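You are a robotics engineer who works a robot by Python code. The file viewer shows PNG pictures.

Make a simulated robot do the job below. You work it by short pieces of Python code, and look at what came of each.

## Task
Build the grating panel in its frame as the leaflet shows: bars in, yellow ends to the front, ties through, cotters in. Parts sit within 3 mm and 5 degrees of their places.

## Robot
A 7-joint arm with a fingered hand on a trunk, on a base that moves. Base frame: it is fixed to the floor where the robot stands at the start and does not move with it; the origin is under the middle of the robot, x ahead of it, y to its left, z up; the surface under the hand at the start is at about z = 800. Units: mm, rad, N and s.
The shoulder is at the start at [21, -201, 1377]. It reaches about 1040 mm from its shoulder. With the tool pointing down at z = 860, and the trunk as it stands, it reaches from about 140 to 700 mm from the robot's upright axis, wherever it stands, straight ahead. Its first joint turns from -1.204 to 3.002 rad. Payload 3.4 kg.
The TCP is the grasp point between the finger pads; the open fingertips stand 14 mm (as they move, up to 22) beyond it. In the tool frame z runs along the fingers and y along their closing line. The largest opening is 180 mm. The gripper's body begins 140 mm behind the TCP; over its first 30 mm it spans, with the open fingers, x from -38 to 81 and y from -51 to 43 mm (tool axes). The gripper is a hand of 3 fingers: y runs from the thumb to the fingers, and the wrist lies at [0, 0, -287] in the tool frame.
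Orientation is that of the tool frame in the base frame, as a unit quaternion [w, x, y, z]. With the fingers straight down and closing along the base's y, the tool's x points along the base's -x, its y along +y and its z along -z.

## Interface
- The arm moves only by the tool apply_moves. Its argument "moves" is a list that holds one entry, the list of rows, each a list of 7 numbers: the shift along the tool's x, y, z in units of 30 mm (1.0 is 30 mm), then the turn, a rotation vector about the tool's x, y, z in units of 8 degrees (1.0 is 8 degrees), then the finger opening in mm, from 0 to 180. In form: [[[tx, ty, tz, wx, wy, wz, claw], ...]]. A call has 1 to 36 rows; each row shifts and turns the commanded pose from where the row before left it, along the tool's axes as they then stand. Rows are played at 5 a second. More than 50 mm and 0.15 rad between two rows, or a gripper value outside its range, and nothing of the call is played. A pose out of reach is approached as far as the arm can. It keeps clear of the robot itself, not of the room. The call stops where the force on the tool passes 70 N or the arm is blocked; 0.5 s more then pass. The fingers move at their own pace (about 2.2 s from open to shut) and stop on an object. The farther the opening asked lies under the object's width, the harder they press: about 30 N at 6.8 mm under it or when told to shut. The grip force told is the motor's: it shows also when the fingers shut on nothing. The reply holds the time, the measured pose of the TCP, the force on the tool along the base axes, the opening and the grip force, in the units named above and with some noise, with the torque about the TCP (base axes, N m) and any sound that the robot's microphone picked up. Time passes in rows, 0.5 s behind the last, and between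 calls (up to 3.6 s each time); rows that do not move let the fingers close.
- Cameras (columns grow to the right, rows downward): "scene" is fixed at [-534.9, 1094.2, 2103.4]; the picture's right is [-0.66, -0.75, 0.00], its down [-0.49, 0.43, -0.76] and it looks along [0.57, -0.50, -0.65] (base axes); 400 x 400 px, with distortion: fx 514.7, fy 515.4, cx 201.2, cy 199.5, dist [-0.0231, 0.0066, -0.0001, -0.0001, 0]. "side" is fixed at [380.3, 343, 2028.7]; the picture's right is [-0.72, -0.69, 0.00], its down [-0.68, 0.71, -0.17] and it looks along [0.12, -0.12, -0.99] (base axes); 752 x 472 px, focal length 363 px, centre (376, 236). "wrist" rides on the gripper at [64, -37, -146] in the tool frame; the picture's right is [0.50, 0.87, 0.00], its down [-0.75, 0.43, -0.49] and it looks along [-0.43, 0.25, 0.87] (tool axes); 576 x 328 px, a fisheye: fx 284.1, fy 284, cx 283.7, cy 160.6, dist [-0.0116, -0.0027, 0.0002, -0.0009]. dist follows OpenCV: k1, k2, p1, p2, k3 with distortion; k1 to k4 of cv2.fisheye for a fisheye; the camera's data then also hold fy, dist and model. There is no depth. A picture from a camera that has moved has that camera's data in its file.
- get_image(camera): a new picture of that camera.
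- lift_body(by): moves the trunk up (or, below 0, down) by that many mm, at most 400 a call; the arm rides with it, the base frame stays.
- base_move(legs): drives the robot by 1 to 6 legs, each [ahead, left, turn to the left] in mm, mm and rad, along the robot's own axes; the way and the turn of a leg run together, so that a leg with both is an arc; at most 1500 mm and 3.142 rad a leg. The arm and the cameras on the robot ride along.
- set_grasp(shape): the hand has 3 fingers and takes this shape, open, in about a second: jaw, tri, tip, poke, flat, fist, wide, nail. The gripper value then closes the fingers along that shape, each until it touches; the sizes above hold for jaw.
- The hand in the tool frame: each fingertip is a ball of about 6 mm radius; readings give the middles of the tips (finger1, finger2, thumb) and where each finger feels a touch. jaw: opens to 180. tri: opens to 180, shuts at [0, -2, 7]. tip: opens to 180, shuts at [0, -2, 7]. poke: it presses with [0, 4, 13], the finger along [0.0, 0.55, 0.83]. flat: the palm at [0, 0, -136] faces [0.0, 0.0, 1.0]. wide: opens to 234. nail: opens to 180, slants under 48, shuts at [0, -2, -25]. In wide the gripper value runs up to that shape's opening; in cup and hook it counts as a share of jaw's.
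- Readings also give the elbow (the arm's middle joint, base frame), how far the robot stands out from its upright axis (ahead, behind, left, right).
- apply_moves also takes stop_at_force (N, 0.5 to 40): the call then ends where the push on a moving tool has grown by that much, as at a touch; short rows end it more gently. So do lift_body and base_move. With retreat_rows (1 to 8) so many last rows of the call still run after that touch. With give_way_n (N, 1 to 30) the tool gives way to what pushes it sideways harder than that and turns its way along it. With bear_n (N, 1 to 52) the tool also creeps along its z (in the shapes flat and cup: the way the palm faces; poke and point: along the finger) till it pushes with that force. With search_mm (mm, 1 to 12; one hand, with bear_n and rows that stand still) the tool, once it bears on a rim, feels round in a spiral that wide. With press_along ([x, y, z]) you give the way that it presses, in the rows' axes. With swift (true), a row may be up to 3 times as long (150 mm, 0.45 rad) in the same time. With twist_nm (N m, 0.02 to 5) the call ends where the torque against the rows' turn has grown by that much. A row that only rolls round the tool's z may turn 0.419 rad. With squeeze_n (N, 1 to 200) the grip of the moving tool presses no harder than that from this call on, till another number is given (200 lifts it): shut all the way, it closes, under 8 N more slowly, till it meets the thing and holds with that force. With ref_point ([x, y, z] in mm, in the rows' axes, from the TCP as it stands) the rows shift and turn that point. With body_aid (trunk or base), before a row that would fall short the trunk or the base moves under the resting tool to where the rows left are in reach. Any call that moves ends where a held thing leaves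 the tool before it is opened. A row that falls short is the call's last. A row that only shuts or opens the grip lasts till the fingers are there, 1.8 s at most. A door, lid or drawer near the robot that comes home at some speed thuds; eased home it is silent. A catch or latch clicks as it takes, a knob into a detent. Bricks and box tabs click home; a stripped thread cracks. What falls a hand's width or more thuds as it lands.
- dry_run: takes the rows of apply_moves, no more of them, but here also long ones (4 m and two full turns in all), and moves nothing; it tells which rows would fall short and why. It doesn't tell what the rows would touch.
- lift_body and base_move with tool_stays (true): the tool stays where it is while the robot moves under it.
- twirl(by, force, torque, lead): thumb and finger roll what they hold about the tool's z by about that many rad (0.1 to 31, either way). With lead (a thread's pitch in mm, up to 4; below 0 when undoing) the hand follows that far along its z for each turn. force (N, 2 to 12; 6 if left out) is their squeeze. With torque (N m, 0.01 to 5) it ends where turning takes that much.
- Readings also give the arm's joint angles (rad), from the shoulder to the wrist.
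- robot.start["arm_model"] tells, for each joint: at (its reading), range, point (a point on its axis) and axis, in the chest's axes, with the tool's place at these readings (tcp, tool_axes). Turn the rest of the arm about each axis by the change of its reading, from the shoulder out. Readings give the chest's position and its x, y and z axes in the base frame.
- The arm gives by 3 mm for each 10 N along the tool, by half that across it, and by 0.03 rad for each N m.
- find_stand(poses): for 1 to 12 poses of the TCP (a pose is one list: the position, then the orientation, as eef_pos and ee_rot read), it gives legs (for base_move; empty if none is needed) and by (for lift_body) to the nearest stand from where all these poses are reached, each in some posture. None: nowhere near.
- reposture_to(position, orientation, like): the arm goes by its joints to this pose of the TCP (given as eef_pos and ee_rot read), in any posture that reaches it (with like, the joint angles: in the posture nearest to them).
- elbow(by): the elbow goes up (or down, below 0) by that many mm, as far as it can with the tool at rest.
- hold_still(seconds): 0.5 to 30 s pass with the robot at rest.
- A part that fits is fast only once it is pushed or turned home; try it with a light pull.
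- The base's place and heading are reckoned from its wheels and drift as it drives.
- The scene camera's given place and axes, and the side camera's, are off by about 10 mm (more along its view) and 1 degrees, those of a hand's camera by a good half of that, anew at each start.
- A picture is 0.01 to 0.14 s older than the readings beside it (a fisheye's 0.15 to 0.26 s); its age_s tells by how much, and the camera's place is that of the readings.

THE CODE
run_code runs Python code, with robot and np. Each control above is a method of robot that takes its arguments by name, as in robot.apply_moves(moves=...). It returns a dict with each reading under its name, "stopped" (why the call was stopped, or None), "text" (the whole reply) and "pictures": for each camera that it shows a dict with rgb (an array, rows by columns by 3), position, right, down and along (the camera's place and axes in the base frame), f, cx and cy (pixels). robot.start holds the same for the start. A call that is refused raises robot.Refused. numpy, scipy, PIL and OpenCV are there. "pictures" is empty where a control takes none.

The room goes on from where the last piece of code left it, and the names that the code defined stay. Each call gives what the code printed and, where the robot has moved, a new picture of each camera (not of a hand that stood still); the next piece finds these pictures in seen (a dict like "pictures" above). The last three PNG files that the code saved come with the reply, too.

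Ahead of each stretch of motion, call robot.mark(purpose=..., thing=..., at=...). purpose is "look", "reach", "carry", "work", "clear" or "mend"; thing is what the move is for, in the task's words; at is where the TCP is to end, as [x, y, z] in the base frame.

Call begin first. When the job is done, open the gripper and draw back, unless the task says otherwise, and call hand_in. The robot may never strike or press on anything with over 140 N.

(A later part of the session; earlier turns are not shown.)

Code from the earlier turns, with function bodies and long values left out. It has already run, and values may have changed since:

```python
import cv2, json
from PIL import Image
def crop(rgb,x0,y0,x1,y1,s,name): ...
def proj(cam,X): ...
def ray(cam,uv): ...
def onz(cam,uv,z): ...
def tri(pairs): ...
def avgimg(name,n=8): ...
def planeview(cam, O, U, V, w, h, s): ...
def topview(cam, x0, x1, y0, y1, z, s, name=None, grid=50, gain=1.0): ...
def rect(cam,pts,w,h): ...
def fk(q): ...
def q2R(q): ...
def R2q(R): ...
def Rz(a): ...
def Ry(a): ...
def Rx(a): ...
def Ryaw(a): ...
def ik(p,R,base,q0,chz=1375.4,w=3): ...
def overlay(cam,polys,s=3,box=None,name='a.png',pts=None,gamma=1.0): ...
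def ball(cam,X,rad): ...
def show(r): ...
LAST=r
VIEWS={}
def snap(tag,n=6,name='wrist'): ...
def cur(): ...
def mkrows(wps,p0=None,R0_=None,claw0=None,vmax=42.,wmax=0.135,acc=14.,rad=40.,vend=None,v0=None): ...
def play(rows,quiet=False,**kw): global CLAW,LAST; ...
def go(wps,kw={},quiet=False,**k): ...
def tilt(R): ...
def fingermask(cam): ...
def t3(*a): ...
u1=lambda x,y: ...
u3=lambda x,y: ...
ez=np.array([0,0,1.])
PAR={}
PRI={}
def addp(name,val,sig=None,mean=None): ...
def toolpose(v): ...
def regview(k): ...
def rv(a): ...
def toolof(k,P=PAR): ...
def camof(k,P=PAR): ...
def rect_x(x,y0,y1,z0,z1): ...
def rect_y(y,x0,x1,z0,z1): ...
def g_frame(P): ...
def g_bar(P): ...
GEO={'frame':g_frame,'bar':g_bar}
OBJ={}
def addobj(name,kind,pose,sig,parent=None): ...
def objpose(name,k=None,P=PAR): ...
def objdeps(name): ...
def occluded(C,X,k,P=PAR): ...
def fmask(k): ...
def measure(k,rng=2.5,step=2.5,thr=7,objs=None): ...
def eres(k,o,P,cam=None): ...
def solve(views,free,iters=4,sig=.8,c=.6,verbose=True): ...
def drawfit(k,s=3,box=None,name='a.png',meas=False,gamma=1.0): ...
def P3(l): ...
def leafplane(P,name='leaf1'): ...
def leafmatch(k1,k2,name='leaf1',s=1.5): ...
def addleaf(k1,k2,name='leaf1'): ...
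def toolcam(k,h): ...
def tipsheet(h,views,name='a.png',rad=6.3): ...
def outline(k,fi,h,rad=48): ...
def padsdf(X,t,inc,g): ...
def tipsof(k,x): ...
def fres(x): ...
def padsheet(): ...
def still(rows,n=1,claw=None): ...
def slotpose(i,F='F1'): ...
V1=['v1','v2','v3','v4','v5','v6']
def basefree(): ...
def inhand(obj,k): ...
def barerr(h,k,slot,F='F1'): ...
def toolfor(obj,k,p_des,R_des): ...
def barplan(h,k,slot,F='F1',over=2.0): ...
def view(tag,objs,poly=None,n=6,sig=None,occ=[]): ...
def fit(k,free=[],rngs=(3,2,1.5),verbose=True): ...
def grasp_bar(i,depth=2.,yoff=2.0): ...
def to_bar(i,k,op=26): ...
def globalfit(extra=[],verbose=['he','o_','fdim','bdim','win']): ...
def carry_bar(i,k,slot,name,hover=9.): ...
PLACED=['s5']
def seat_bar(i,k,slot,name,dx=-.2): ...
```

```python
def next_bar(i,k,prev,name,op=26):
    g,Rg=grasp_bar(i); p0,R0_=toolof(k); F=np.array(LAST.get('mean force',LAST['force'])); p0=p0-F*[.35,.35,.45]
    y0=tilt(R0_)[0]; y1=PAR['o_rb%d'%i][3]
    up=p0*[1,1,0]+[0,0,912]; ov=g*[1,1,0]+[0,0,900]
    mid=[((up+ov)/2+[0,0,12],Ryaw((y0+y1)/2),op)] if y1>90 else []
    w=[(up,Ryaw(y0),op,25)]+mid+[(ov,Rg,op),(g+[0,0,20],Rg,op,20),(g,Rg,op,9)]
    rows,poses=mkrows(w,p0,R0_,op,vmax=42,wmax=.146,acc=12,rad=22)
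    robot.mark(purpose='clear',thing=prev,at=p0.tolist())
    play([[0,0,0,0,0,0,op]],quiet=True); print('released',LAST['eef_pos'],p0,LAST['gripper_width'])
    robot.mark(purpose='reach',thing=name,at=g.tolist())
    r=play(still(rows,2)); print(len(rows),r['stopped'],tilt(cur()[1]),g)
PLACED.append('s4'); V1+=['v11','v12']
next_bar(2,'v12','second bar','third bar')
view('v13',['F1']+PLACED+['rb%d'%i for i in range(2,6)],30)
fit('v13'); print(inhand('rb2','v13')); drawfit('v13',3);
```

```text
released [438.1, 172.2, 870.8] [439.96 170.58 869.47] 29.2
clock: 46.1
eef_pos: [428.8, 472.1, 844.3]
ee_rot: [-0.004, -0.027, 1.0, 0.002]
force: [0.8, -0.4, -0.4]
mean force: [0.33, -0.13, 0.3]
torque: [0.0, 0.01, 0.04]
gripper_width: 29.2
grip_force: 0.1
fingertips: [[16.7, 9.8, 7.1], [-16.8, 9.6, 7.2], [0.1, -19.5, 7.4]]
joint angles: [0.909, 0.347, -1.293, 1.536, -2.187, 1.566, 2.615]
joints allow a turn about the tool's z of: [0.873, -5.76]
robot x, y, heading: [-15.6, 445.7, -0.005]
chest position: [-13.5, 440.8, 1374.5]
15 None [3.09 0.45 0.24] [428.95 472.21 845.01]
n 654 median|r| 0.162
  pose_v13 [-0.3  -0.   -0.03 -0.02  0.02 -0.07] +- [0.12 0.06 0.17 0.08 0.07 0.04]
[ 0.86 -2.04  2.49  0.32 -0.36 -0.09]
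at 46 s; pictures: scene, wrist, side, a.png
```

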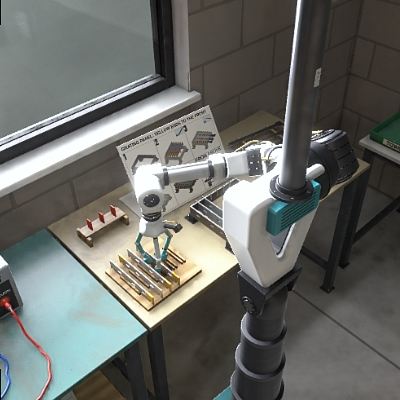

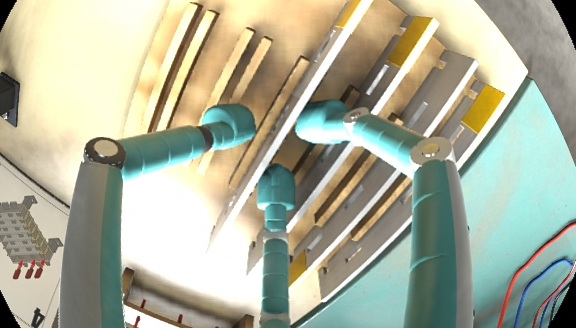

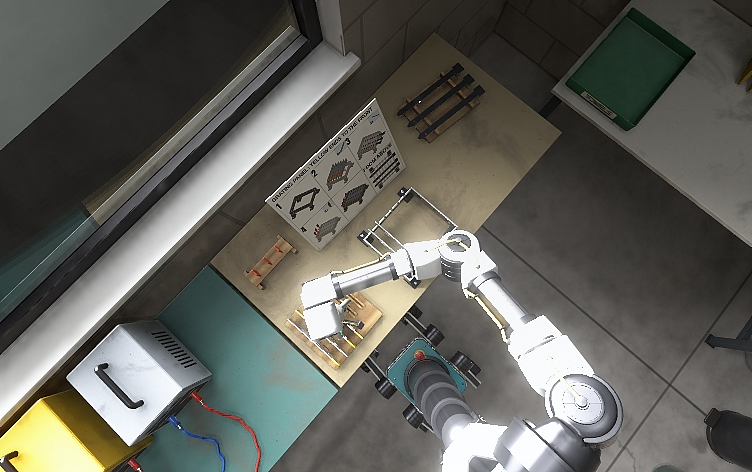

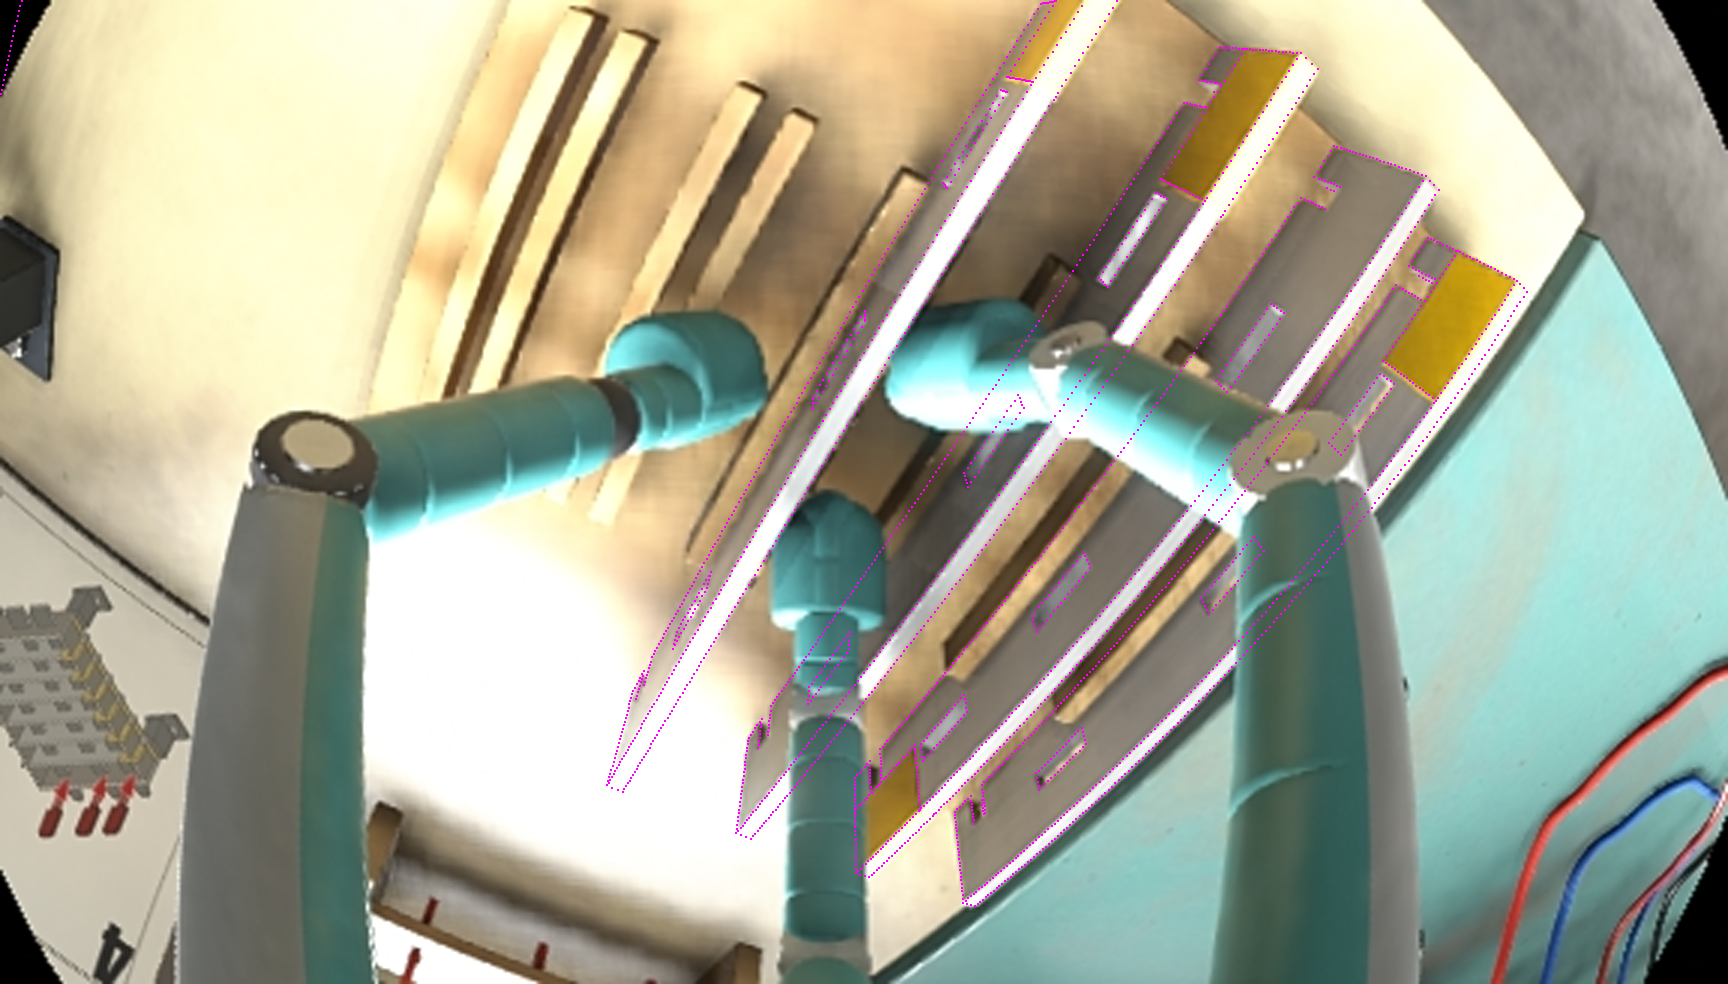

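```python
carry_bar(2,'v13',3,'third bar')
view('v14',['F1','h2']+PLACED+['rb%d'%i for i in range(3,6)],0)
fit('v14',['o_h2']); barerr('h2','v14',3)
drawfit('v14',3);
```

```text
grip 6.6 29.4 [0.3, 0.0, 0.1]
17 [437.12 139.03 916.89]
clock: 52.0
eef_pos: [439.1, 138.2, 918.6]
ee_rot: [0.004, -0.017, 1.0, 0.0]
force: [0.4, -0.1, -3.7]
mean force: [0.21, -0.05, -3.04]
torque: [0.04, -0.03, -0.04]
gripper_width: 7.1
grip_force: 29.9
fingertips: [[3.1, 2.9, 5.2], [-1.5, 2.7, 6.2], [-0.5, -7.2, 4.8]]
touch: [-, -, [0.0, -3.9, 5.0]]
joint angles: [0.892, 1.093, -1.127, 1.759, -1.904, 1.452, 2.147]
joints allow a turn about the tool's z of: [0.873, -5.061]
robot x, y, heading: [-15.6, 445.8, -0.005]
chest position: [-13.2, 437.1, 1375.2]
None [ 1.95 -0.46 -0.01]
n 816 median|r| 0.189
  pose_v14 [ 0.03  0.16 -0.71 -0.04  0.03  0.03] +- [0.13 0.07 0.08 0.03 0.07 0.03]
  o_h2 [ 0.87 -1.13  2.3   0.11  0.43 -0.94] +- [0.78 0.15 0.4  0.13 0.53 0.43]
front bottom [ 1.41 -1.06  9.5 ] top [ 1.44 -0.51 45.33]
back  bottom [ 1.4  -0.09  9.3 ] top [ 1.44  0.46 45.13]
at 52 s; pictures: scene, wrist, side, a.png
```

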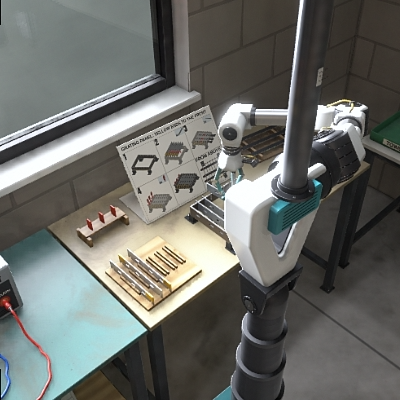

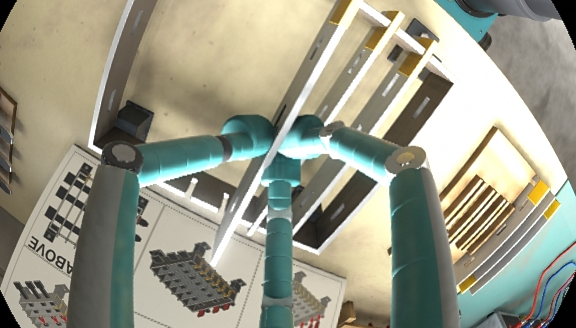

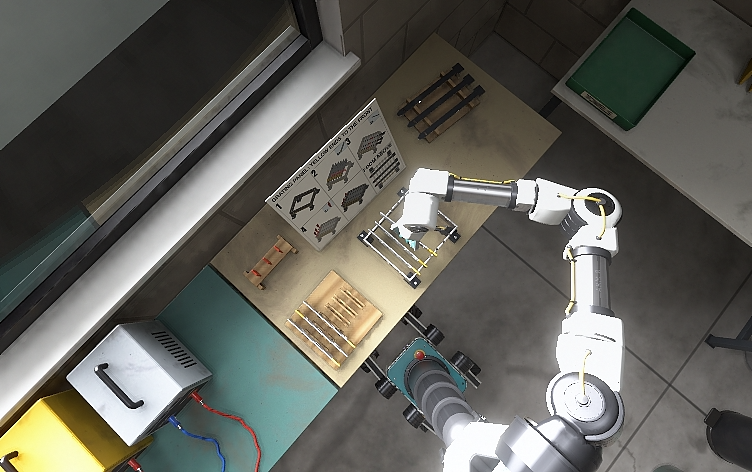

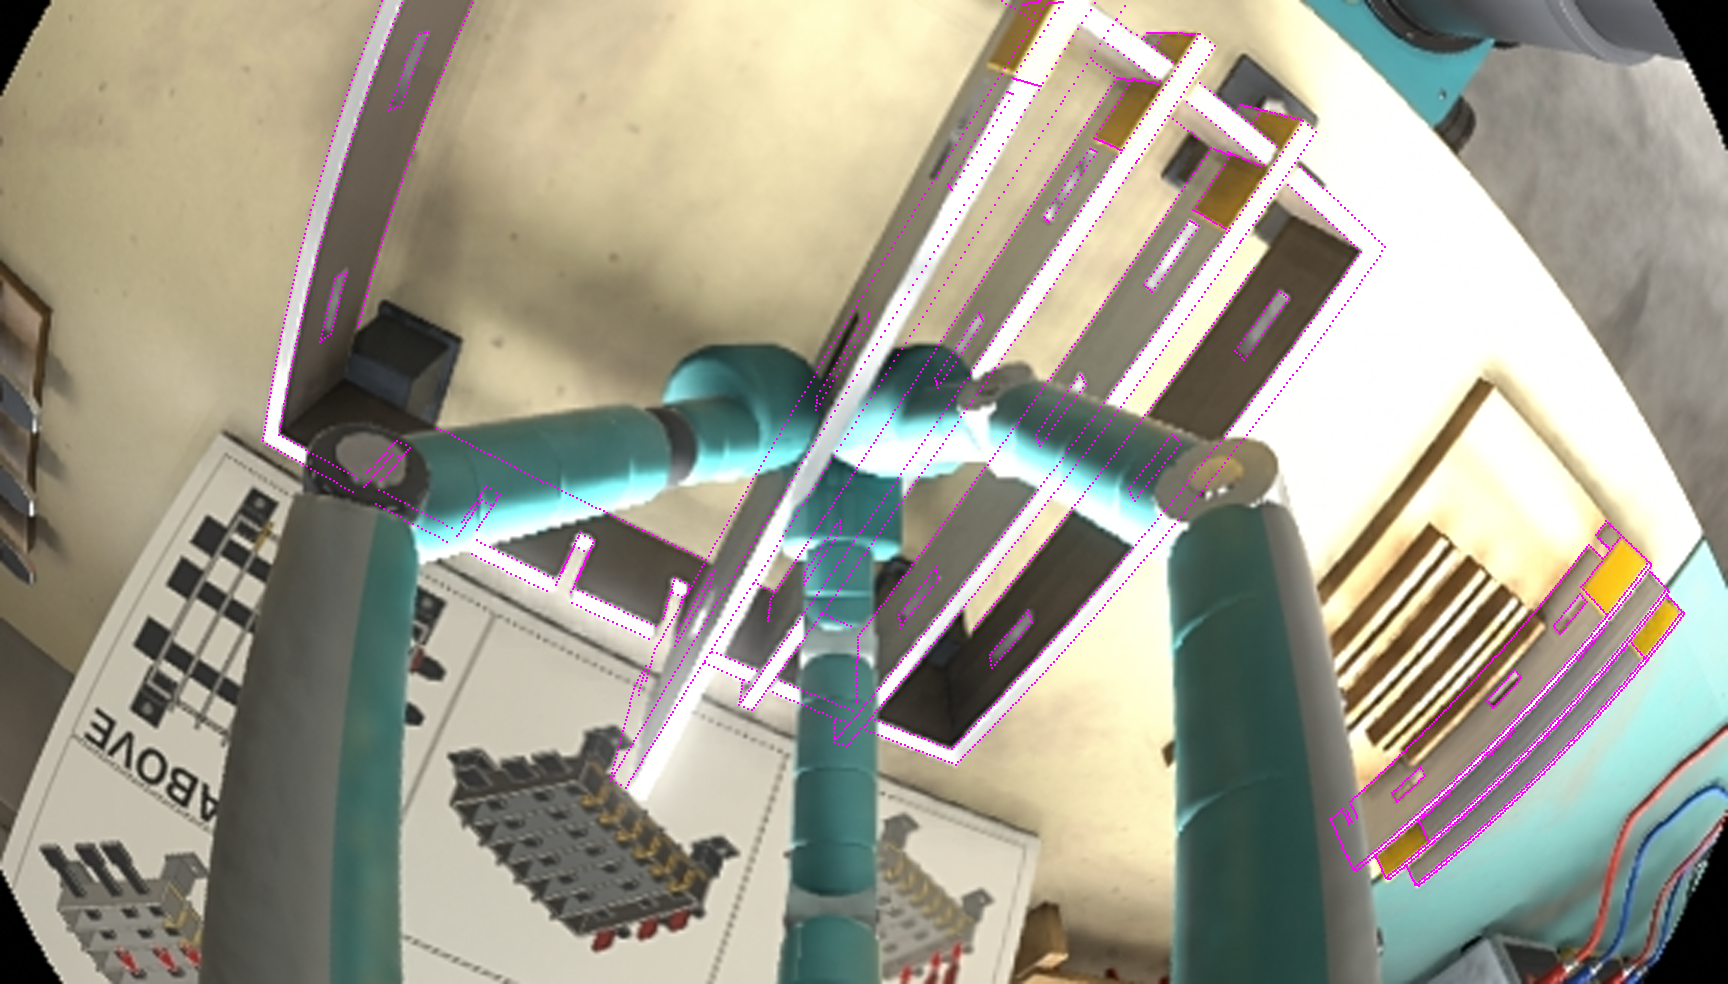

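```python
def edgescore(k,o):
    v=VIEWS[k]; cam=camof(k); p,R=objpose(o,k); E=GEO[OBJ[o][0]](PAR)[0]@R.T+p
    if 'gx' not in v:
        b=cv2.GaussianBlur(v['rgbf'].astype(np.float32),(0,0),1.0); v['gx']=cv2.Sobel(b,cv2.CV_32F,1,0)/8; v['gy']=cv2.Sobel(b,cv2.CV_32F,0,1)/8
    L=np.linalg.norm(E[:,1]-E[:,0],axis=1); n=np.maximum(1,(L/3).astype(int)); ei=np.repeat(np.arange(len(E)),n); t=np.concatenate([(np.arange(a)+.5)/a for a in n])
    D=(E[:,1]-E[:,0])[ei]; X=E[ei,0]+t[:,None]*D; D=D/np.linalg.norm(D,axis=1)[:,None]
    uv=proj(cam,X); tg=(proj(cam,X+.1*D)-uv)*10; ok=(uv[:,0]>3)&(uv[:,0]<572)&(uv[:,1]>3)&(uv[:,1]<324)
    ok[ok]&=fmask(k)[np.round(uv[ok,1]).astype(int),np.round(uv[ok,0]).astype(int)]==0
    key=('vis',o)
    if key not in v:
        keep=(v['objs'],v.get('occ',[])); v['objs']=[o]; v['occ']=[]; v[key]=~occluded(cam['position'],X,k); v['objs'],v['occ']=keep
    if len(v[key])==len(ok): ok&=v[key]
    iu=np.round(uv[ok]).astype(int); tg=tg[ok]
    g=np.linalg.norm(-v['gx'][iu[:,1],iu[:,0]]*tg[:,1:2]+v['gy'][iu[:,1],iu[:,0]]*tg[:,0:1],axis=1)
    return np.sqrt(g).sum()
def search(k,o,grids):
    import itertools
    q=PAR['o_'+o]; q0=q.copy(); best=[]; edgescore(k,o)
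    for d in itertools.product(*grids.values()):
        q[:]=q0
        for i,a in zip(grids.keys(),d): q[i]+=a
        best.append((edgescore(k,o),q.copy()))
    best.sort(key=lambda a:-a[0]); q[:]=best[0][1]; print('search',best[0],'median',best[len(best)//2][0])
def fitheld(i,k,slot):
    o='h%d'%i; PAR['o_'+o][:]=PRI['o_'+o][0]
    search(k,o,{3:np.arange(-6,6.1,.5),1:np.arange(-2,2.1,.5),5:[-3,-1.5,0,1.5,3]})
    search(k,o,{0:np.arange(-3,3.1,.5),4:np.arange(-4,4.1,.5),3:[-.25,0,.25]})
    PRI['o_'+o][1][[0,4]]=[1.2,3]
    fit(k,['o_'+o],rngs=(2,1.5,1.5)); barerr(o,k,slot)
    a=drawfit(k,7,(190,130,300,280),None,meas=True); b=drawfit(k,7,(265,0,405,150),None,meas=True); Image.fromarray(np.hstack([a,b])).save('a.png')
fitheld(2,'v14',3)
```

```text
search (np.float64(1469.659033082487), array([ 0.86, -1.5 ,  2.29,  3.  ,  0.  , -2.5 ])) median 905.4090480338264
search (np.float64(1499.4195234610452), array([ 0.36, -1.5 ,  2.29,  3.25,  0.5 , -2.5 ])) median 1385.262729735874
n 857 median|r| 0.169
  pose_v14 [ 0.02  0.17 -0.71 -0.04  0.02  0.03] +- [0.12 0.07 0.08 0.03 0.07 0.03]
  o_h2 [ 0.48 -1.4   2.35  3.21 -0.14 -2.87] +- [0.31 0.1  0.39 0.09 0.56 0.2 ]
n 857 median|r| 0.17
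  pose_v14 [ 0.02  0.17 -0.71 -0.04  0.02  0.03] +- [0.12 0.07 0.08 0.03 0.07 0.03]
  o_h2 [ 0.48 -1.4   2.35  3.21 -0.14 -2.88] +- [0.31 0.1  0.39 0.09 0.57 0.2 ]
front bottom [ 1.63 -7.72  8.63] top [ 1.21 -5.97 44.43]
back  bottom [ 1.29  3.63 10.35] top [ 0.87  5.38 46.14]
at 52 s; pictures: a.png
```

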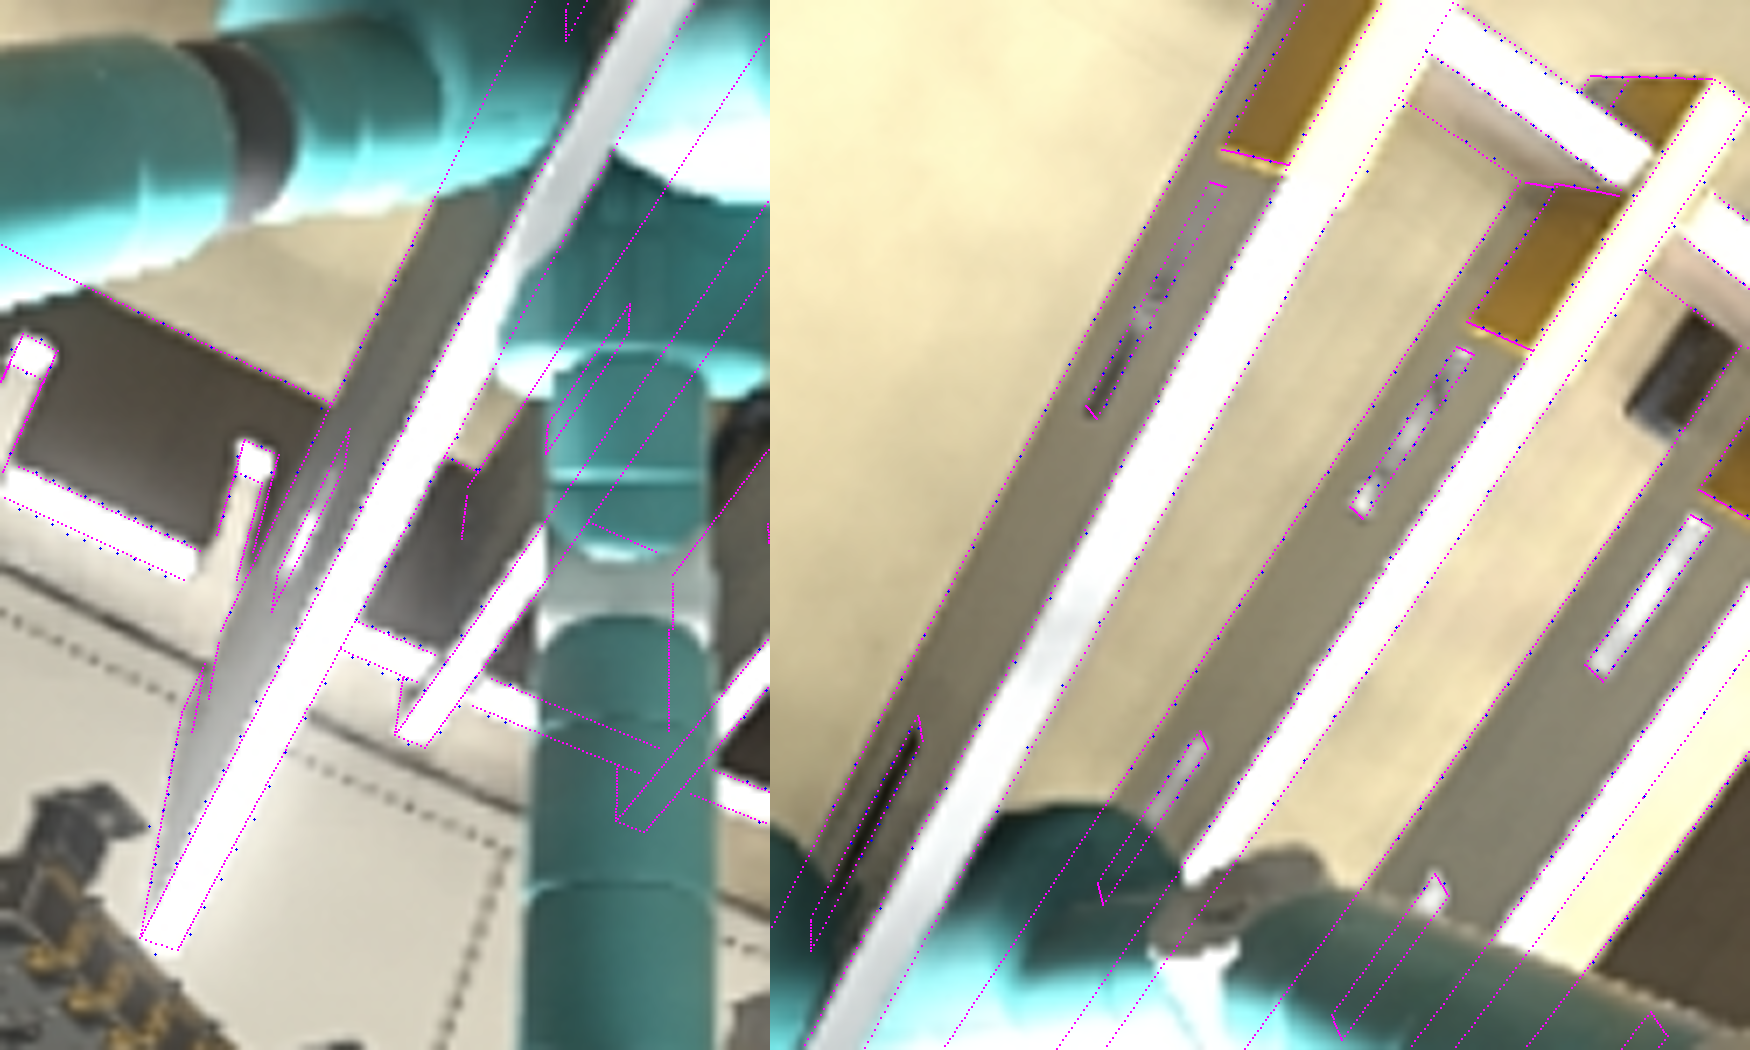

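```python
seat_bar(2,'v14',3,'third bar',dx=-.4)
view('v15',['F1','s3']+PLACED+['rb%d'%i for i in range(3,6)],0,sig=[1.2,1.2,1.2,.25,.25,.25])
fit('v15',['o_s3']); drawfit('v15',3);
```

```text
clock: 55.2
eef_pos: [438.2, 139.4, 870.1]
ee_rot: [-0.002, 0.01, 1.0, 0.025]
force: [0.7, -0.5, 1.4]
mean force: [-0.28, 0.0, -0.44]
torque: [-0.02, -0.01, 0.0]
gripper_width: 7.4
grip_force: 30.2
fingertips: [[3.1, 2.9, 5.2], [-1.5, 2.7, 6.2], [-0.5, -7.2, 4.8]]
touch: [-, -, [-0.6, -3.4, 5.5]]
joint angles: [0.813, 1.073, -1.134, 1.674, -1.899, 1.342, 2.138]
joints allow a turn about the tool's z of: [0.873, -5.061]
robot x, y, heading: [-15.5, 445.8, -0.005]
chest position: [-13.5, 437.3, 1375.2]
13 None [-1.14  0.26  2.86] seat z 872.1077903025574
n 976 median|r| 0.136
  pose_v15 [ 0.14  0.23 -0.19 -0.02  0.05  0.01] +- [0.06 0.05 0.05 0.02 0.05 0.03]
  o_s3 [-0.12 15.79 -0.31 -0.12 -0.51  0.08] +- [0.38 0.34 1.36 0.2  0.85 0.25]
at 55 s; pictures: scene, wrist, side, a.png
```

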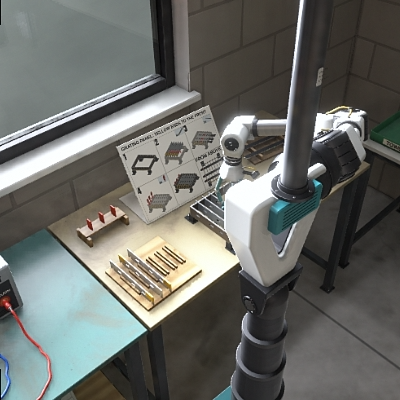

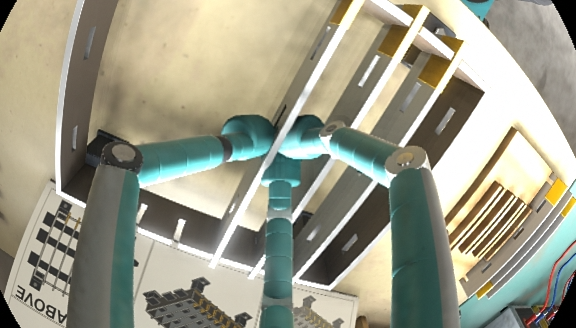

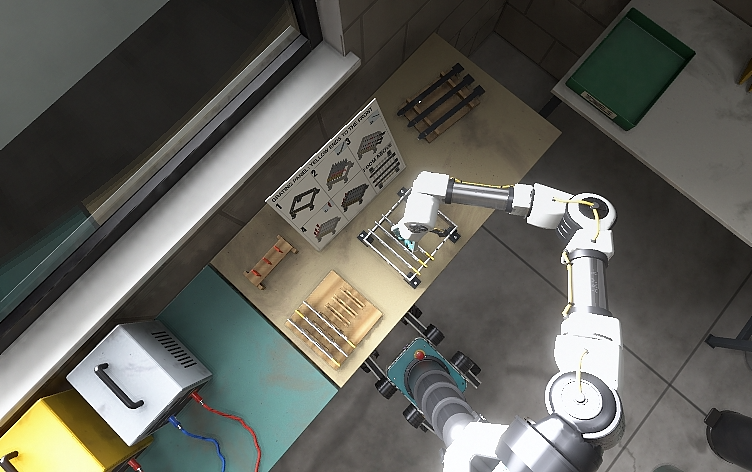

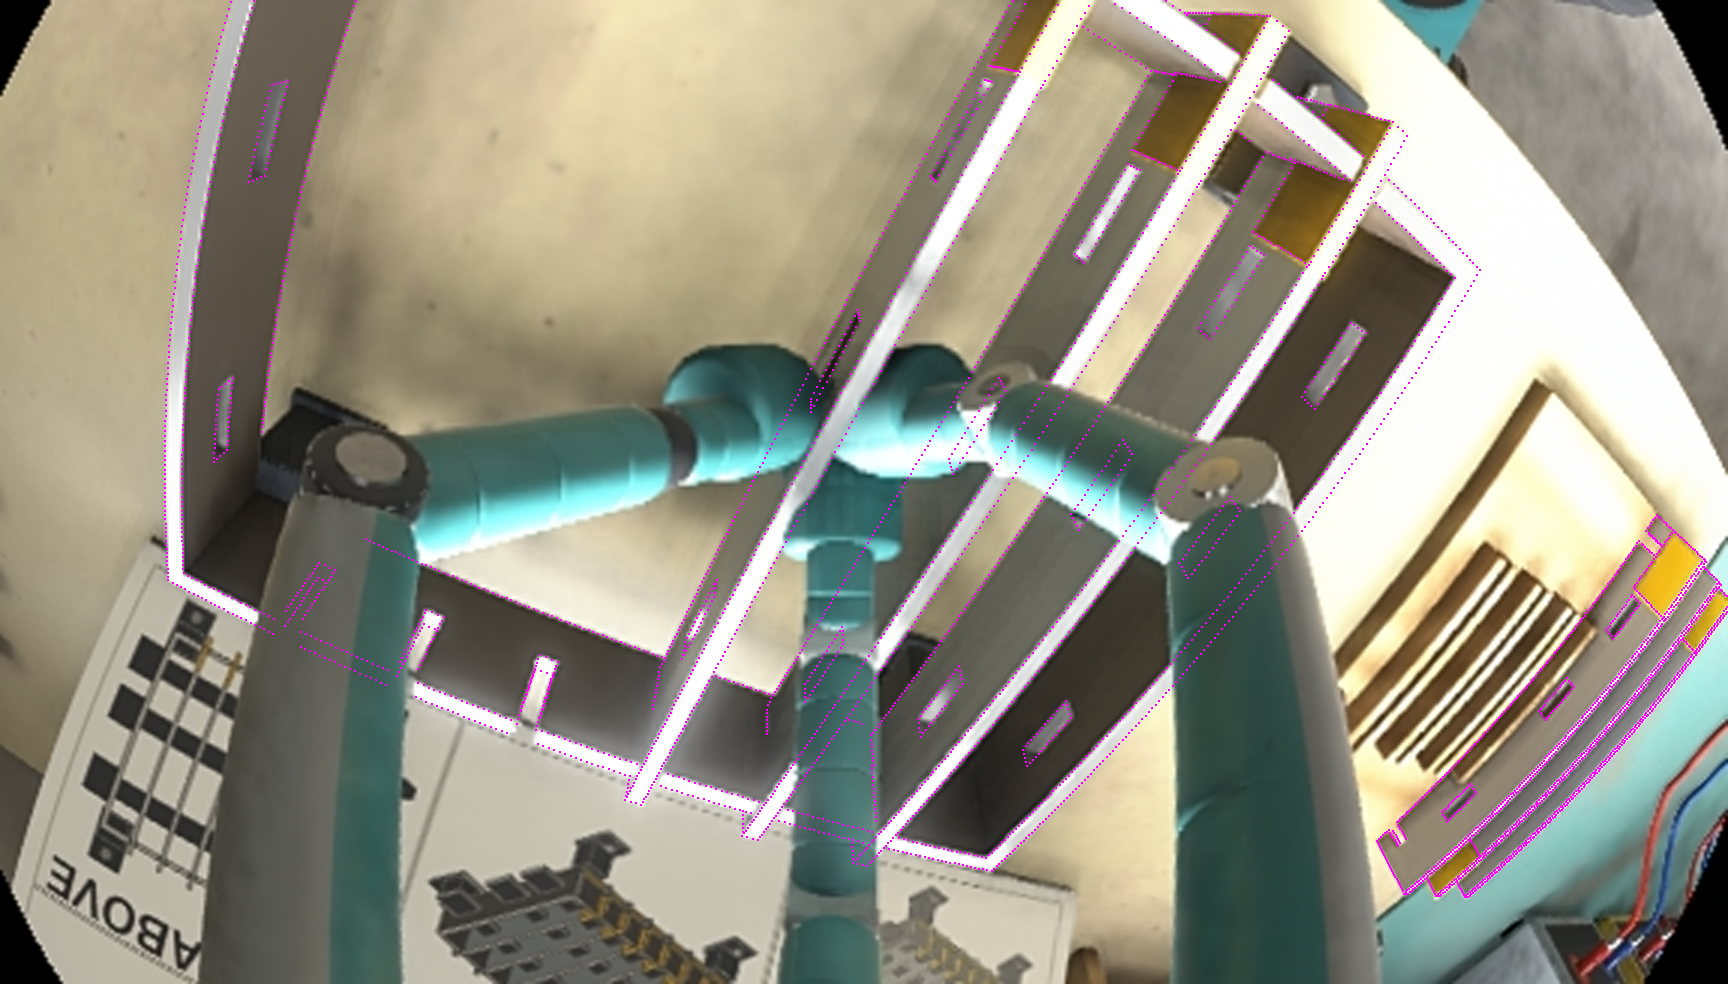

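```python
PLACED.append('s3'); V1+=['v13','v14','v15']
for s_ in ('s4','s3'): PRI['o_'+s_][1][:]=[1,1,1,.5,.3,2]
next_bar(3,'v15','third bar','fourth bar')
view('v16',['F1']+PLACED+['rb%d'%i for i in range(3,6)],30)
fit('v16'); print(inhand('rb3','v16')); drawfit('v16',3);
```

```text
released [439.5, 139.5, 868.5] [437.87 139.69 870.09] 25.4
clock: 60.8
eef_pos: [426.8, 508.4, 843.7]
ee_rot: [0.0, -0.031, 1.0, 0.0]
force: [0.4, -0.6, -0.3]
mean force: [0.22, -0.16, -0.18]
torque: [-0.01, -0.01, -0.01]
gripper_width: 25.1
grip_force: 0.0
fingertips: [[17.0, 10.0, 7.1], [-16.3, 9.5, 7.7], [0.0, -18.1, 6.8]]
joint angles: [0.911, 0.26, -1.299, 1.484, -2.213, 1.58, 2.635]
joints allow a turn about the tool's z of: [0.698, -5.76]
robot x, y, heading: [-15.6, 445.8, -0.005]
chest position: [-12.7, 441.4, 1375.5]
17 None [3.55 0.   0.  ] [426.68 508.2  844.9 ]
n 450 median|r| 0.198
  pose_v16 [-0.61  0.03 -0.23  0.1   0.    0.04] +- [0.13 0.07 0.19 0.09 0.1  0.05]
[ 1.05 -2.15  3.61 -0.15 -0.11  0.38]
at 61 s; pictures: scene, wrist, side, a.png
```

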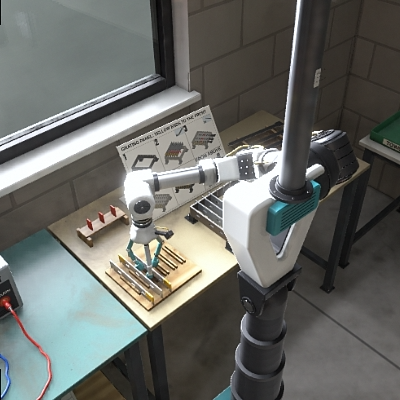

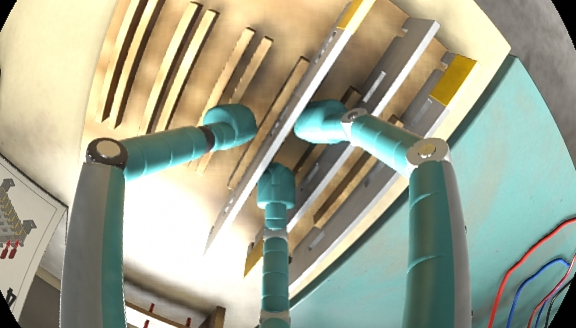

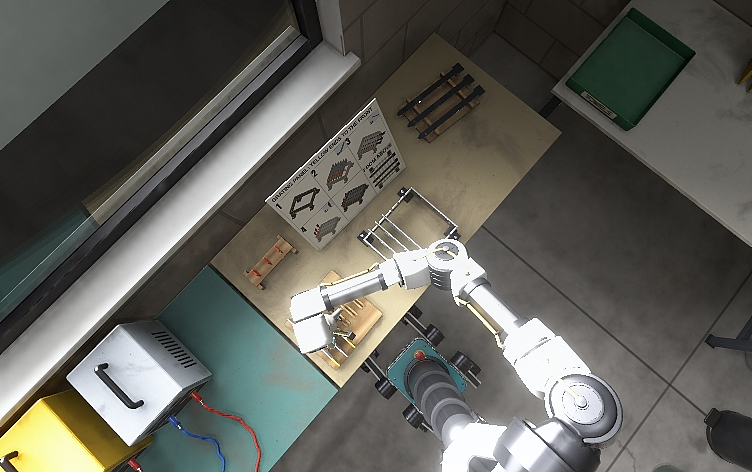

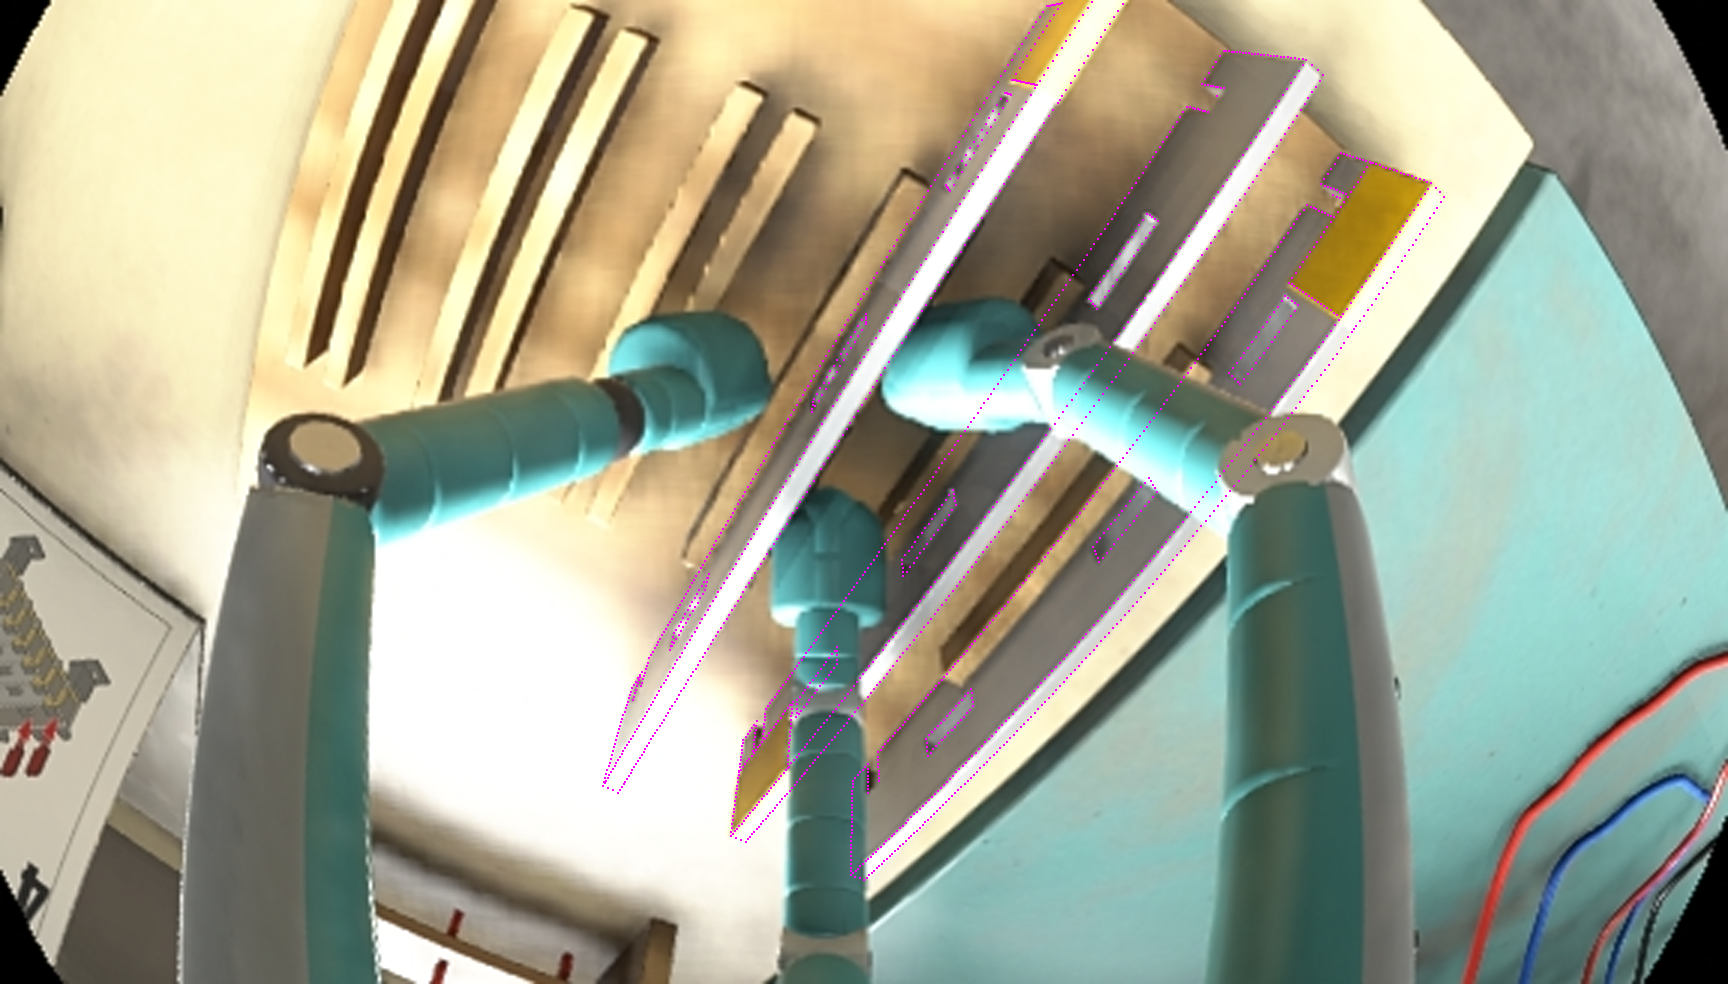

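```python
def carry_bar(i,k,slot,name,hover=8.):
    ih=inhand('rb%d'%i,k)
    robot.mark(purpose='reach',thing=name,at=toolof(k)[0].tolist())
    r=play([[0,0,0,0,0,0,0]],quiet=True); print('grip',r['gripper_width'],r['grip_force'],r['force'],r.get('touch'))
    assert 1.5<r['gripper_width']<10
    sp,yw=slotpose(slot); Rh=Ryaw(yw-1); hov=sp+Rz(yw)@np.array([-ih[0]-.4,1.5,36-ih[2]+hover])
    p0,R0_=toolof(k); y0=tilt(R0_)[0]%360
    w=[(p0+[0,0,22],None,0,10),(p0+[0,0,92],None,0,30)]
    if 90<y0<270: w+=[((p0+hov)/2*[1,1,0]+[0,0,942],Ryaw((y0+yw)/2),0)]
    w+=[(hov+[0,0,22],Rh,0),(hov,Rh,0,14)]
    rows,poses=mkrows(w,p0,R0_,0,vmax=42,wmax=.146,acc=11,rad=28)
    print(len(rows),hov); assert len(rows)<=34
    robot.mark(purpose='carry',thing=name,at=hov.tolist())
    r=play(still(rows,2)); print(r['stopped'],tilt(cur()[1]))
    addobj('h%d'%i,'bar',[ih[0],-1.0,ih[2]-.2,0,0,-1],[.8,2,.4,3,1.5,5],'tool')
carry_bar(3,'v16',2,'fourth bar')
view('v17',['F1','h3']+PLACED+['rb%d'%i for i in range(4,6)],0)
fit('v17',verbose=False); fitheld(3,'v17',2)
```

```text
grip 4.7 30.5 [-0.3, -0.1, 0.1] [None, None, [0.1, -3.4, 6.5]]
18 [437.98 107.62 914.81]
clock: 66.5
eef_pos: [437.4, 108.2, 917.8]
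ee_rot: [-0.001, -0.005, 1.0, -0.004]
force: [0.7, -0.8, -2.5]
mean force: [-0.01, -0.22, -3.14]
torque: [0.0, 0.0, 0.0]
gripper_width: 4.8
grip_force: 30.0
fingertips: [[2.5, 3.7, 6.0], [-2.5, 3.8, 5.3], [-0.6, -7.4, 5.2]]
touch: [-, -, [0.4, -3.6, 5.5]]
joint angles: [0.874, 1.138, -1.108, 1.731, -1.885, 1.442, 2.105]
joints allow a turn about the tool's z of: [0.873, -5.061]
robot x, y, heading: [-15.6, 445.8, -0.005]
chest position: [-13.1, 435.8, 1375.1]
None [ 0.57  0.12 -0.46]
search (np.float64(1487.623803542355), array([ 1.05, -1.  ,  3.41,  0.5 ,  0.  , -2.5 ])) median 914.0855968278184
search (np.float64(1518.9564409969419), array([ 4.05, -1.  ,  3.41,  0.25, -0.5 , -2.5 ])) median 1376.0191039183105
n 986 median|r| 0.158
  pose_v17 [ 0.51 -0.07 -0.17  0.08 -0.02  0.05] +- [0.12 0.06 0.08 0.03 0.06 0.03]
  o_h3 [ 1.56 -1.28  3.42  0.16 -0.67 -1.74] +- [0.37 0.11 0.39 0.09 0.54 0.2 ]
n 987 median|r| 0.157
  pose_v17 [ 0.51 -0.07 -0.17  0.08 -0.02  0.05] +- [0.12 0.06 0.08 0.03 0.06 0.03]
  o_h3 [ 1.19 -1.29  3.43  0.14 -0.78 -1.71] +- [0.32 0.11 0.39 0.09 0.52 0.19]
front bottom [0.42 0.69 8.89] top [-0.03  1.98 44.7 ]
back  bottom [ 0.36 -3.27 11.42] top [-0.09 -1.98 47.23]
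at 67 s; pictures: scene, wrist, side, a.png
```

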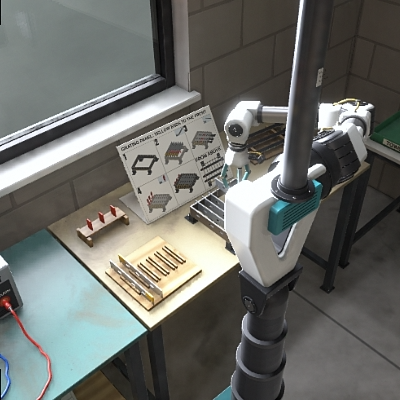

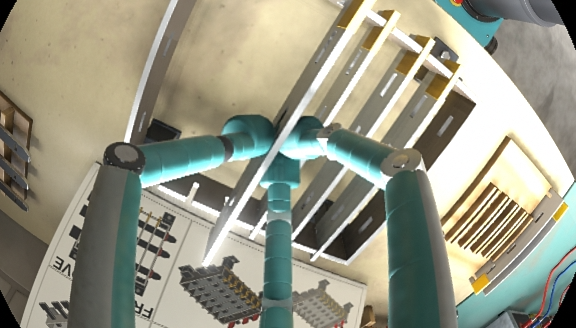

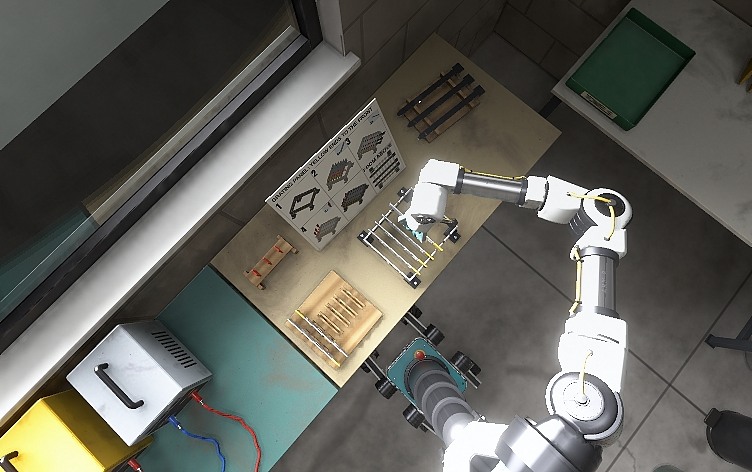

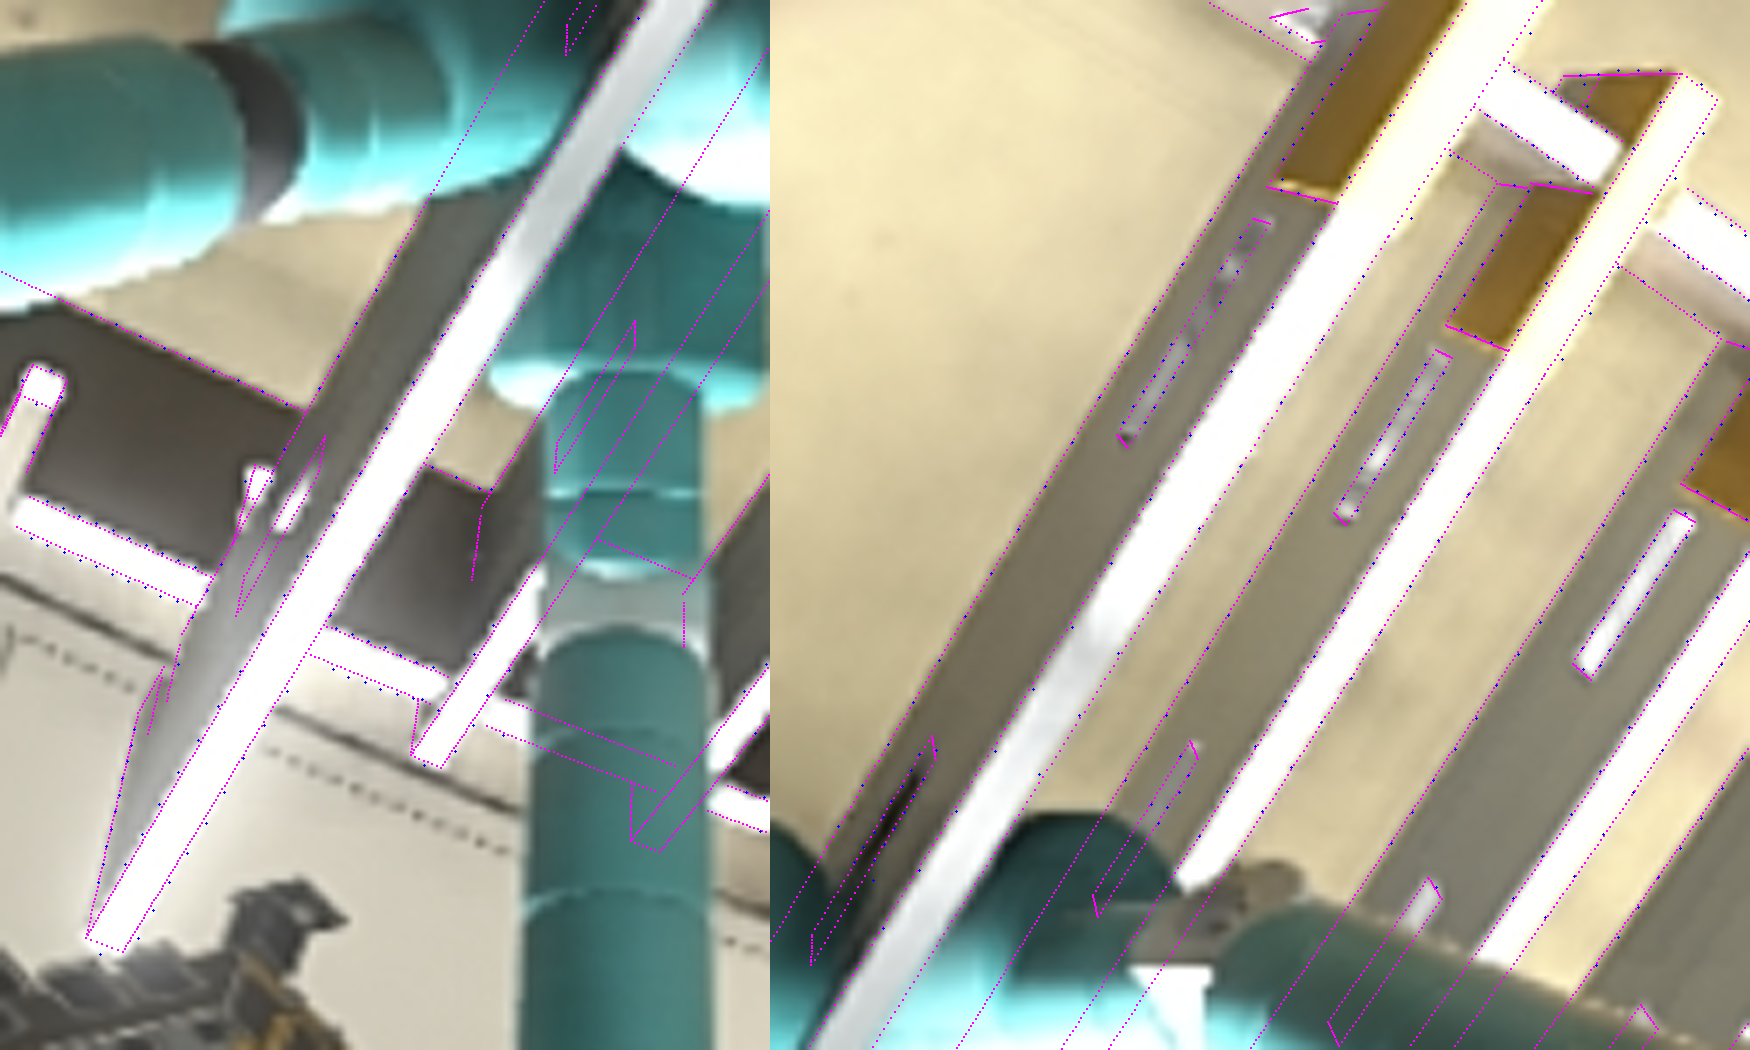

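```python
PAR['o_h3'][0]=0.3
fit('v17',['o_h3'],rngs=(1.2,1.0)); barerr('h3','v17',2)
seat_bar(3,'v17',2,'fourth bar',dx=-.4)
view('v18',['F1','s2']+PLACED+['rb%d'%i for i in range(4,6)],0,sig=[1.2,1.2,1.2,.25,.25,.25])
fit('v18',['o_s2']); drawfit('v18',3);
```

```text
n 988 median|r| 0.158
  pose_v17 [ 0.51 -0.06 -0.17  0.08 -0.02  0.05] +- [0.12 0.06 0.08 0.03 0.06 0.03]
  o_h3 [ 0.28 -1.3   3.48  0.08 -1.04 -1.74] +- [0.33 0.11 0.39 0.09 0.5  0.2 ]
front bottom [-0.32  0.77  8.5 ] top [-0.92  2.08 44.31]
back  bottom [-0.39 -3.36 11.9 ] top [-1.   -2.05 47.71]
clock: 69.5
eef_pos: [438.4, 107.4, 870.1]
ee_rot: [-0.009, -0.019, 1.0, 0.018]
force: [0.2, 0.8, 0.7]
mean force: [0.3, -0.25, 0.26]
torque: [-0.01, -0.02, -0.02]
gripper_width: 4.9
grip_force: 30.4
fingertips: [[2.5, 3.7, 6.0], [-2.5, 3.8, 5.3], [-0.6, -7.4, 5.2]]
touch: [-, -, [0.2, -3.4, 6.0]]
joint angles: [0.808, 1.107, -1.124, 1.635, -1.88, 1.346, 2.016]
joints allow a turn about the tool's z of: [1.047, -4.887]
robot x, y, heading: [-15.5, 445.8, -0.005]
chest position: [-13.3, 435.8, 1375.2]
12 None [2.19 0.99 2.08] seat z 870.9903061150263
n 1069 median|r| 0.177
  pose_v18 [ 0.07  0.39 -0.43 -0.07 -0.09 -0.02] +- [0.06 0.04 0.06 0.03 0.05 0.03]
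  o_s2 [ -0.86 -15.66  -0.23  -0.13  -0.68  -0.06] +- [0.4  0.33 1.29 0.2  0.82 0.25]
at 70 s; pictures: scene, wrist, side, a.png
```

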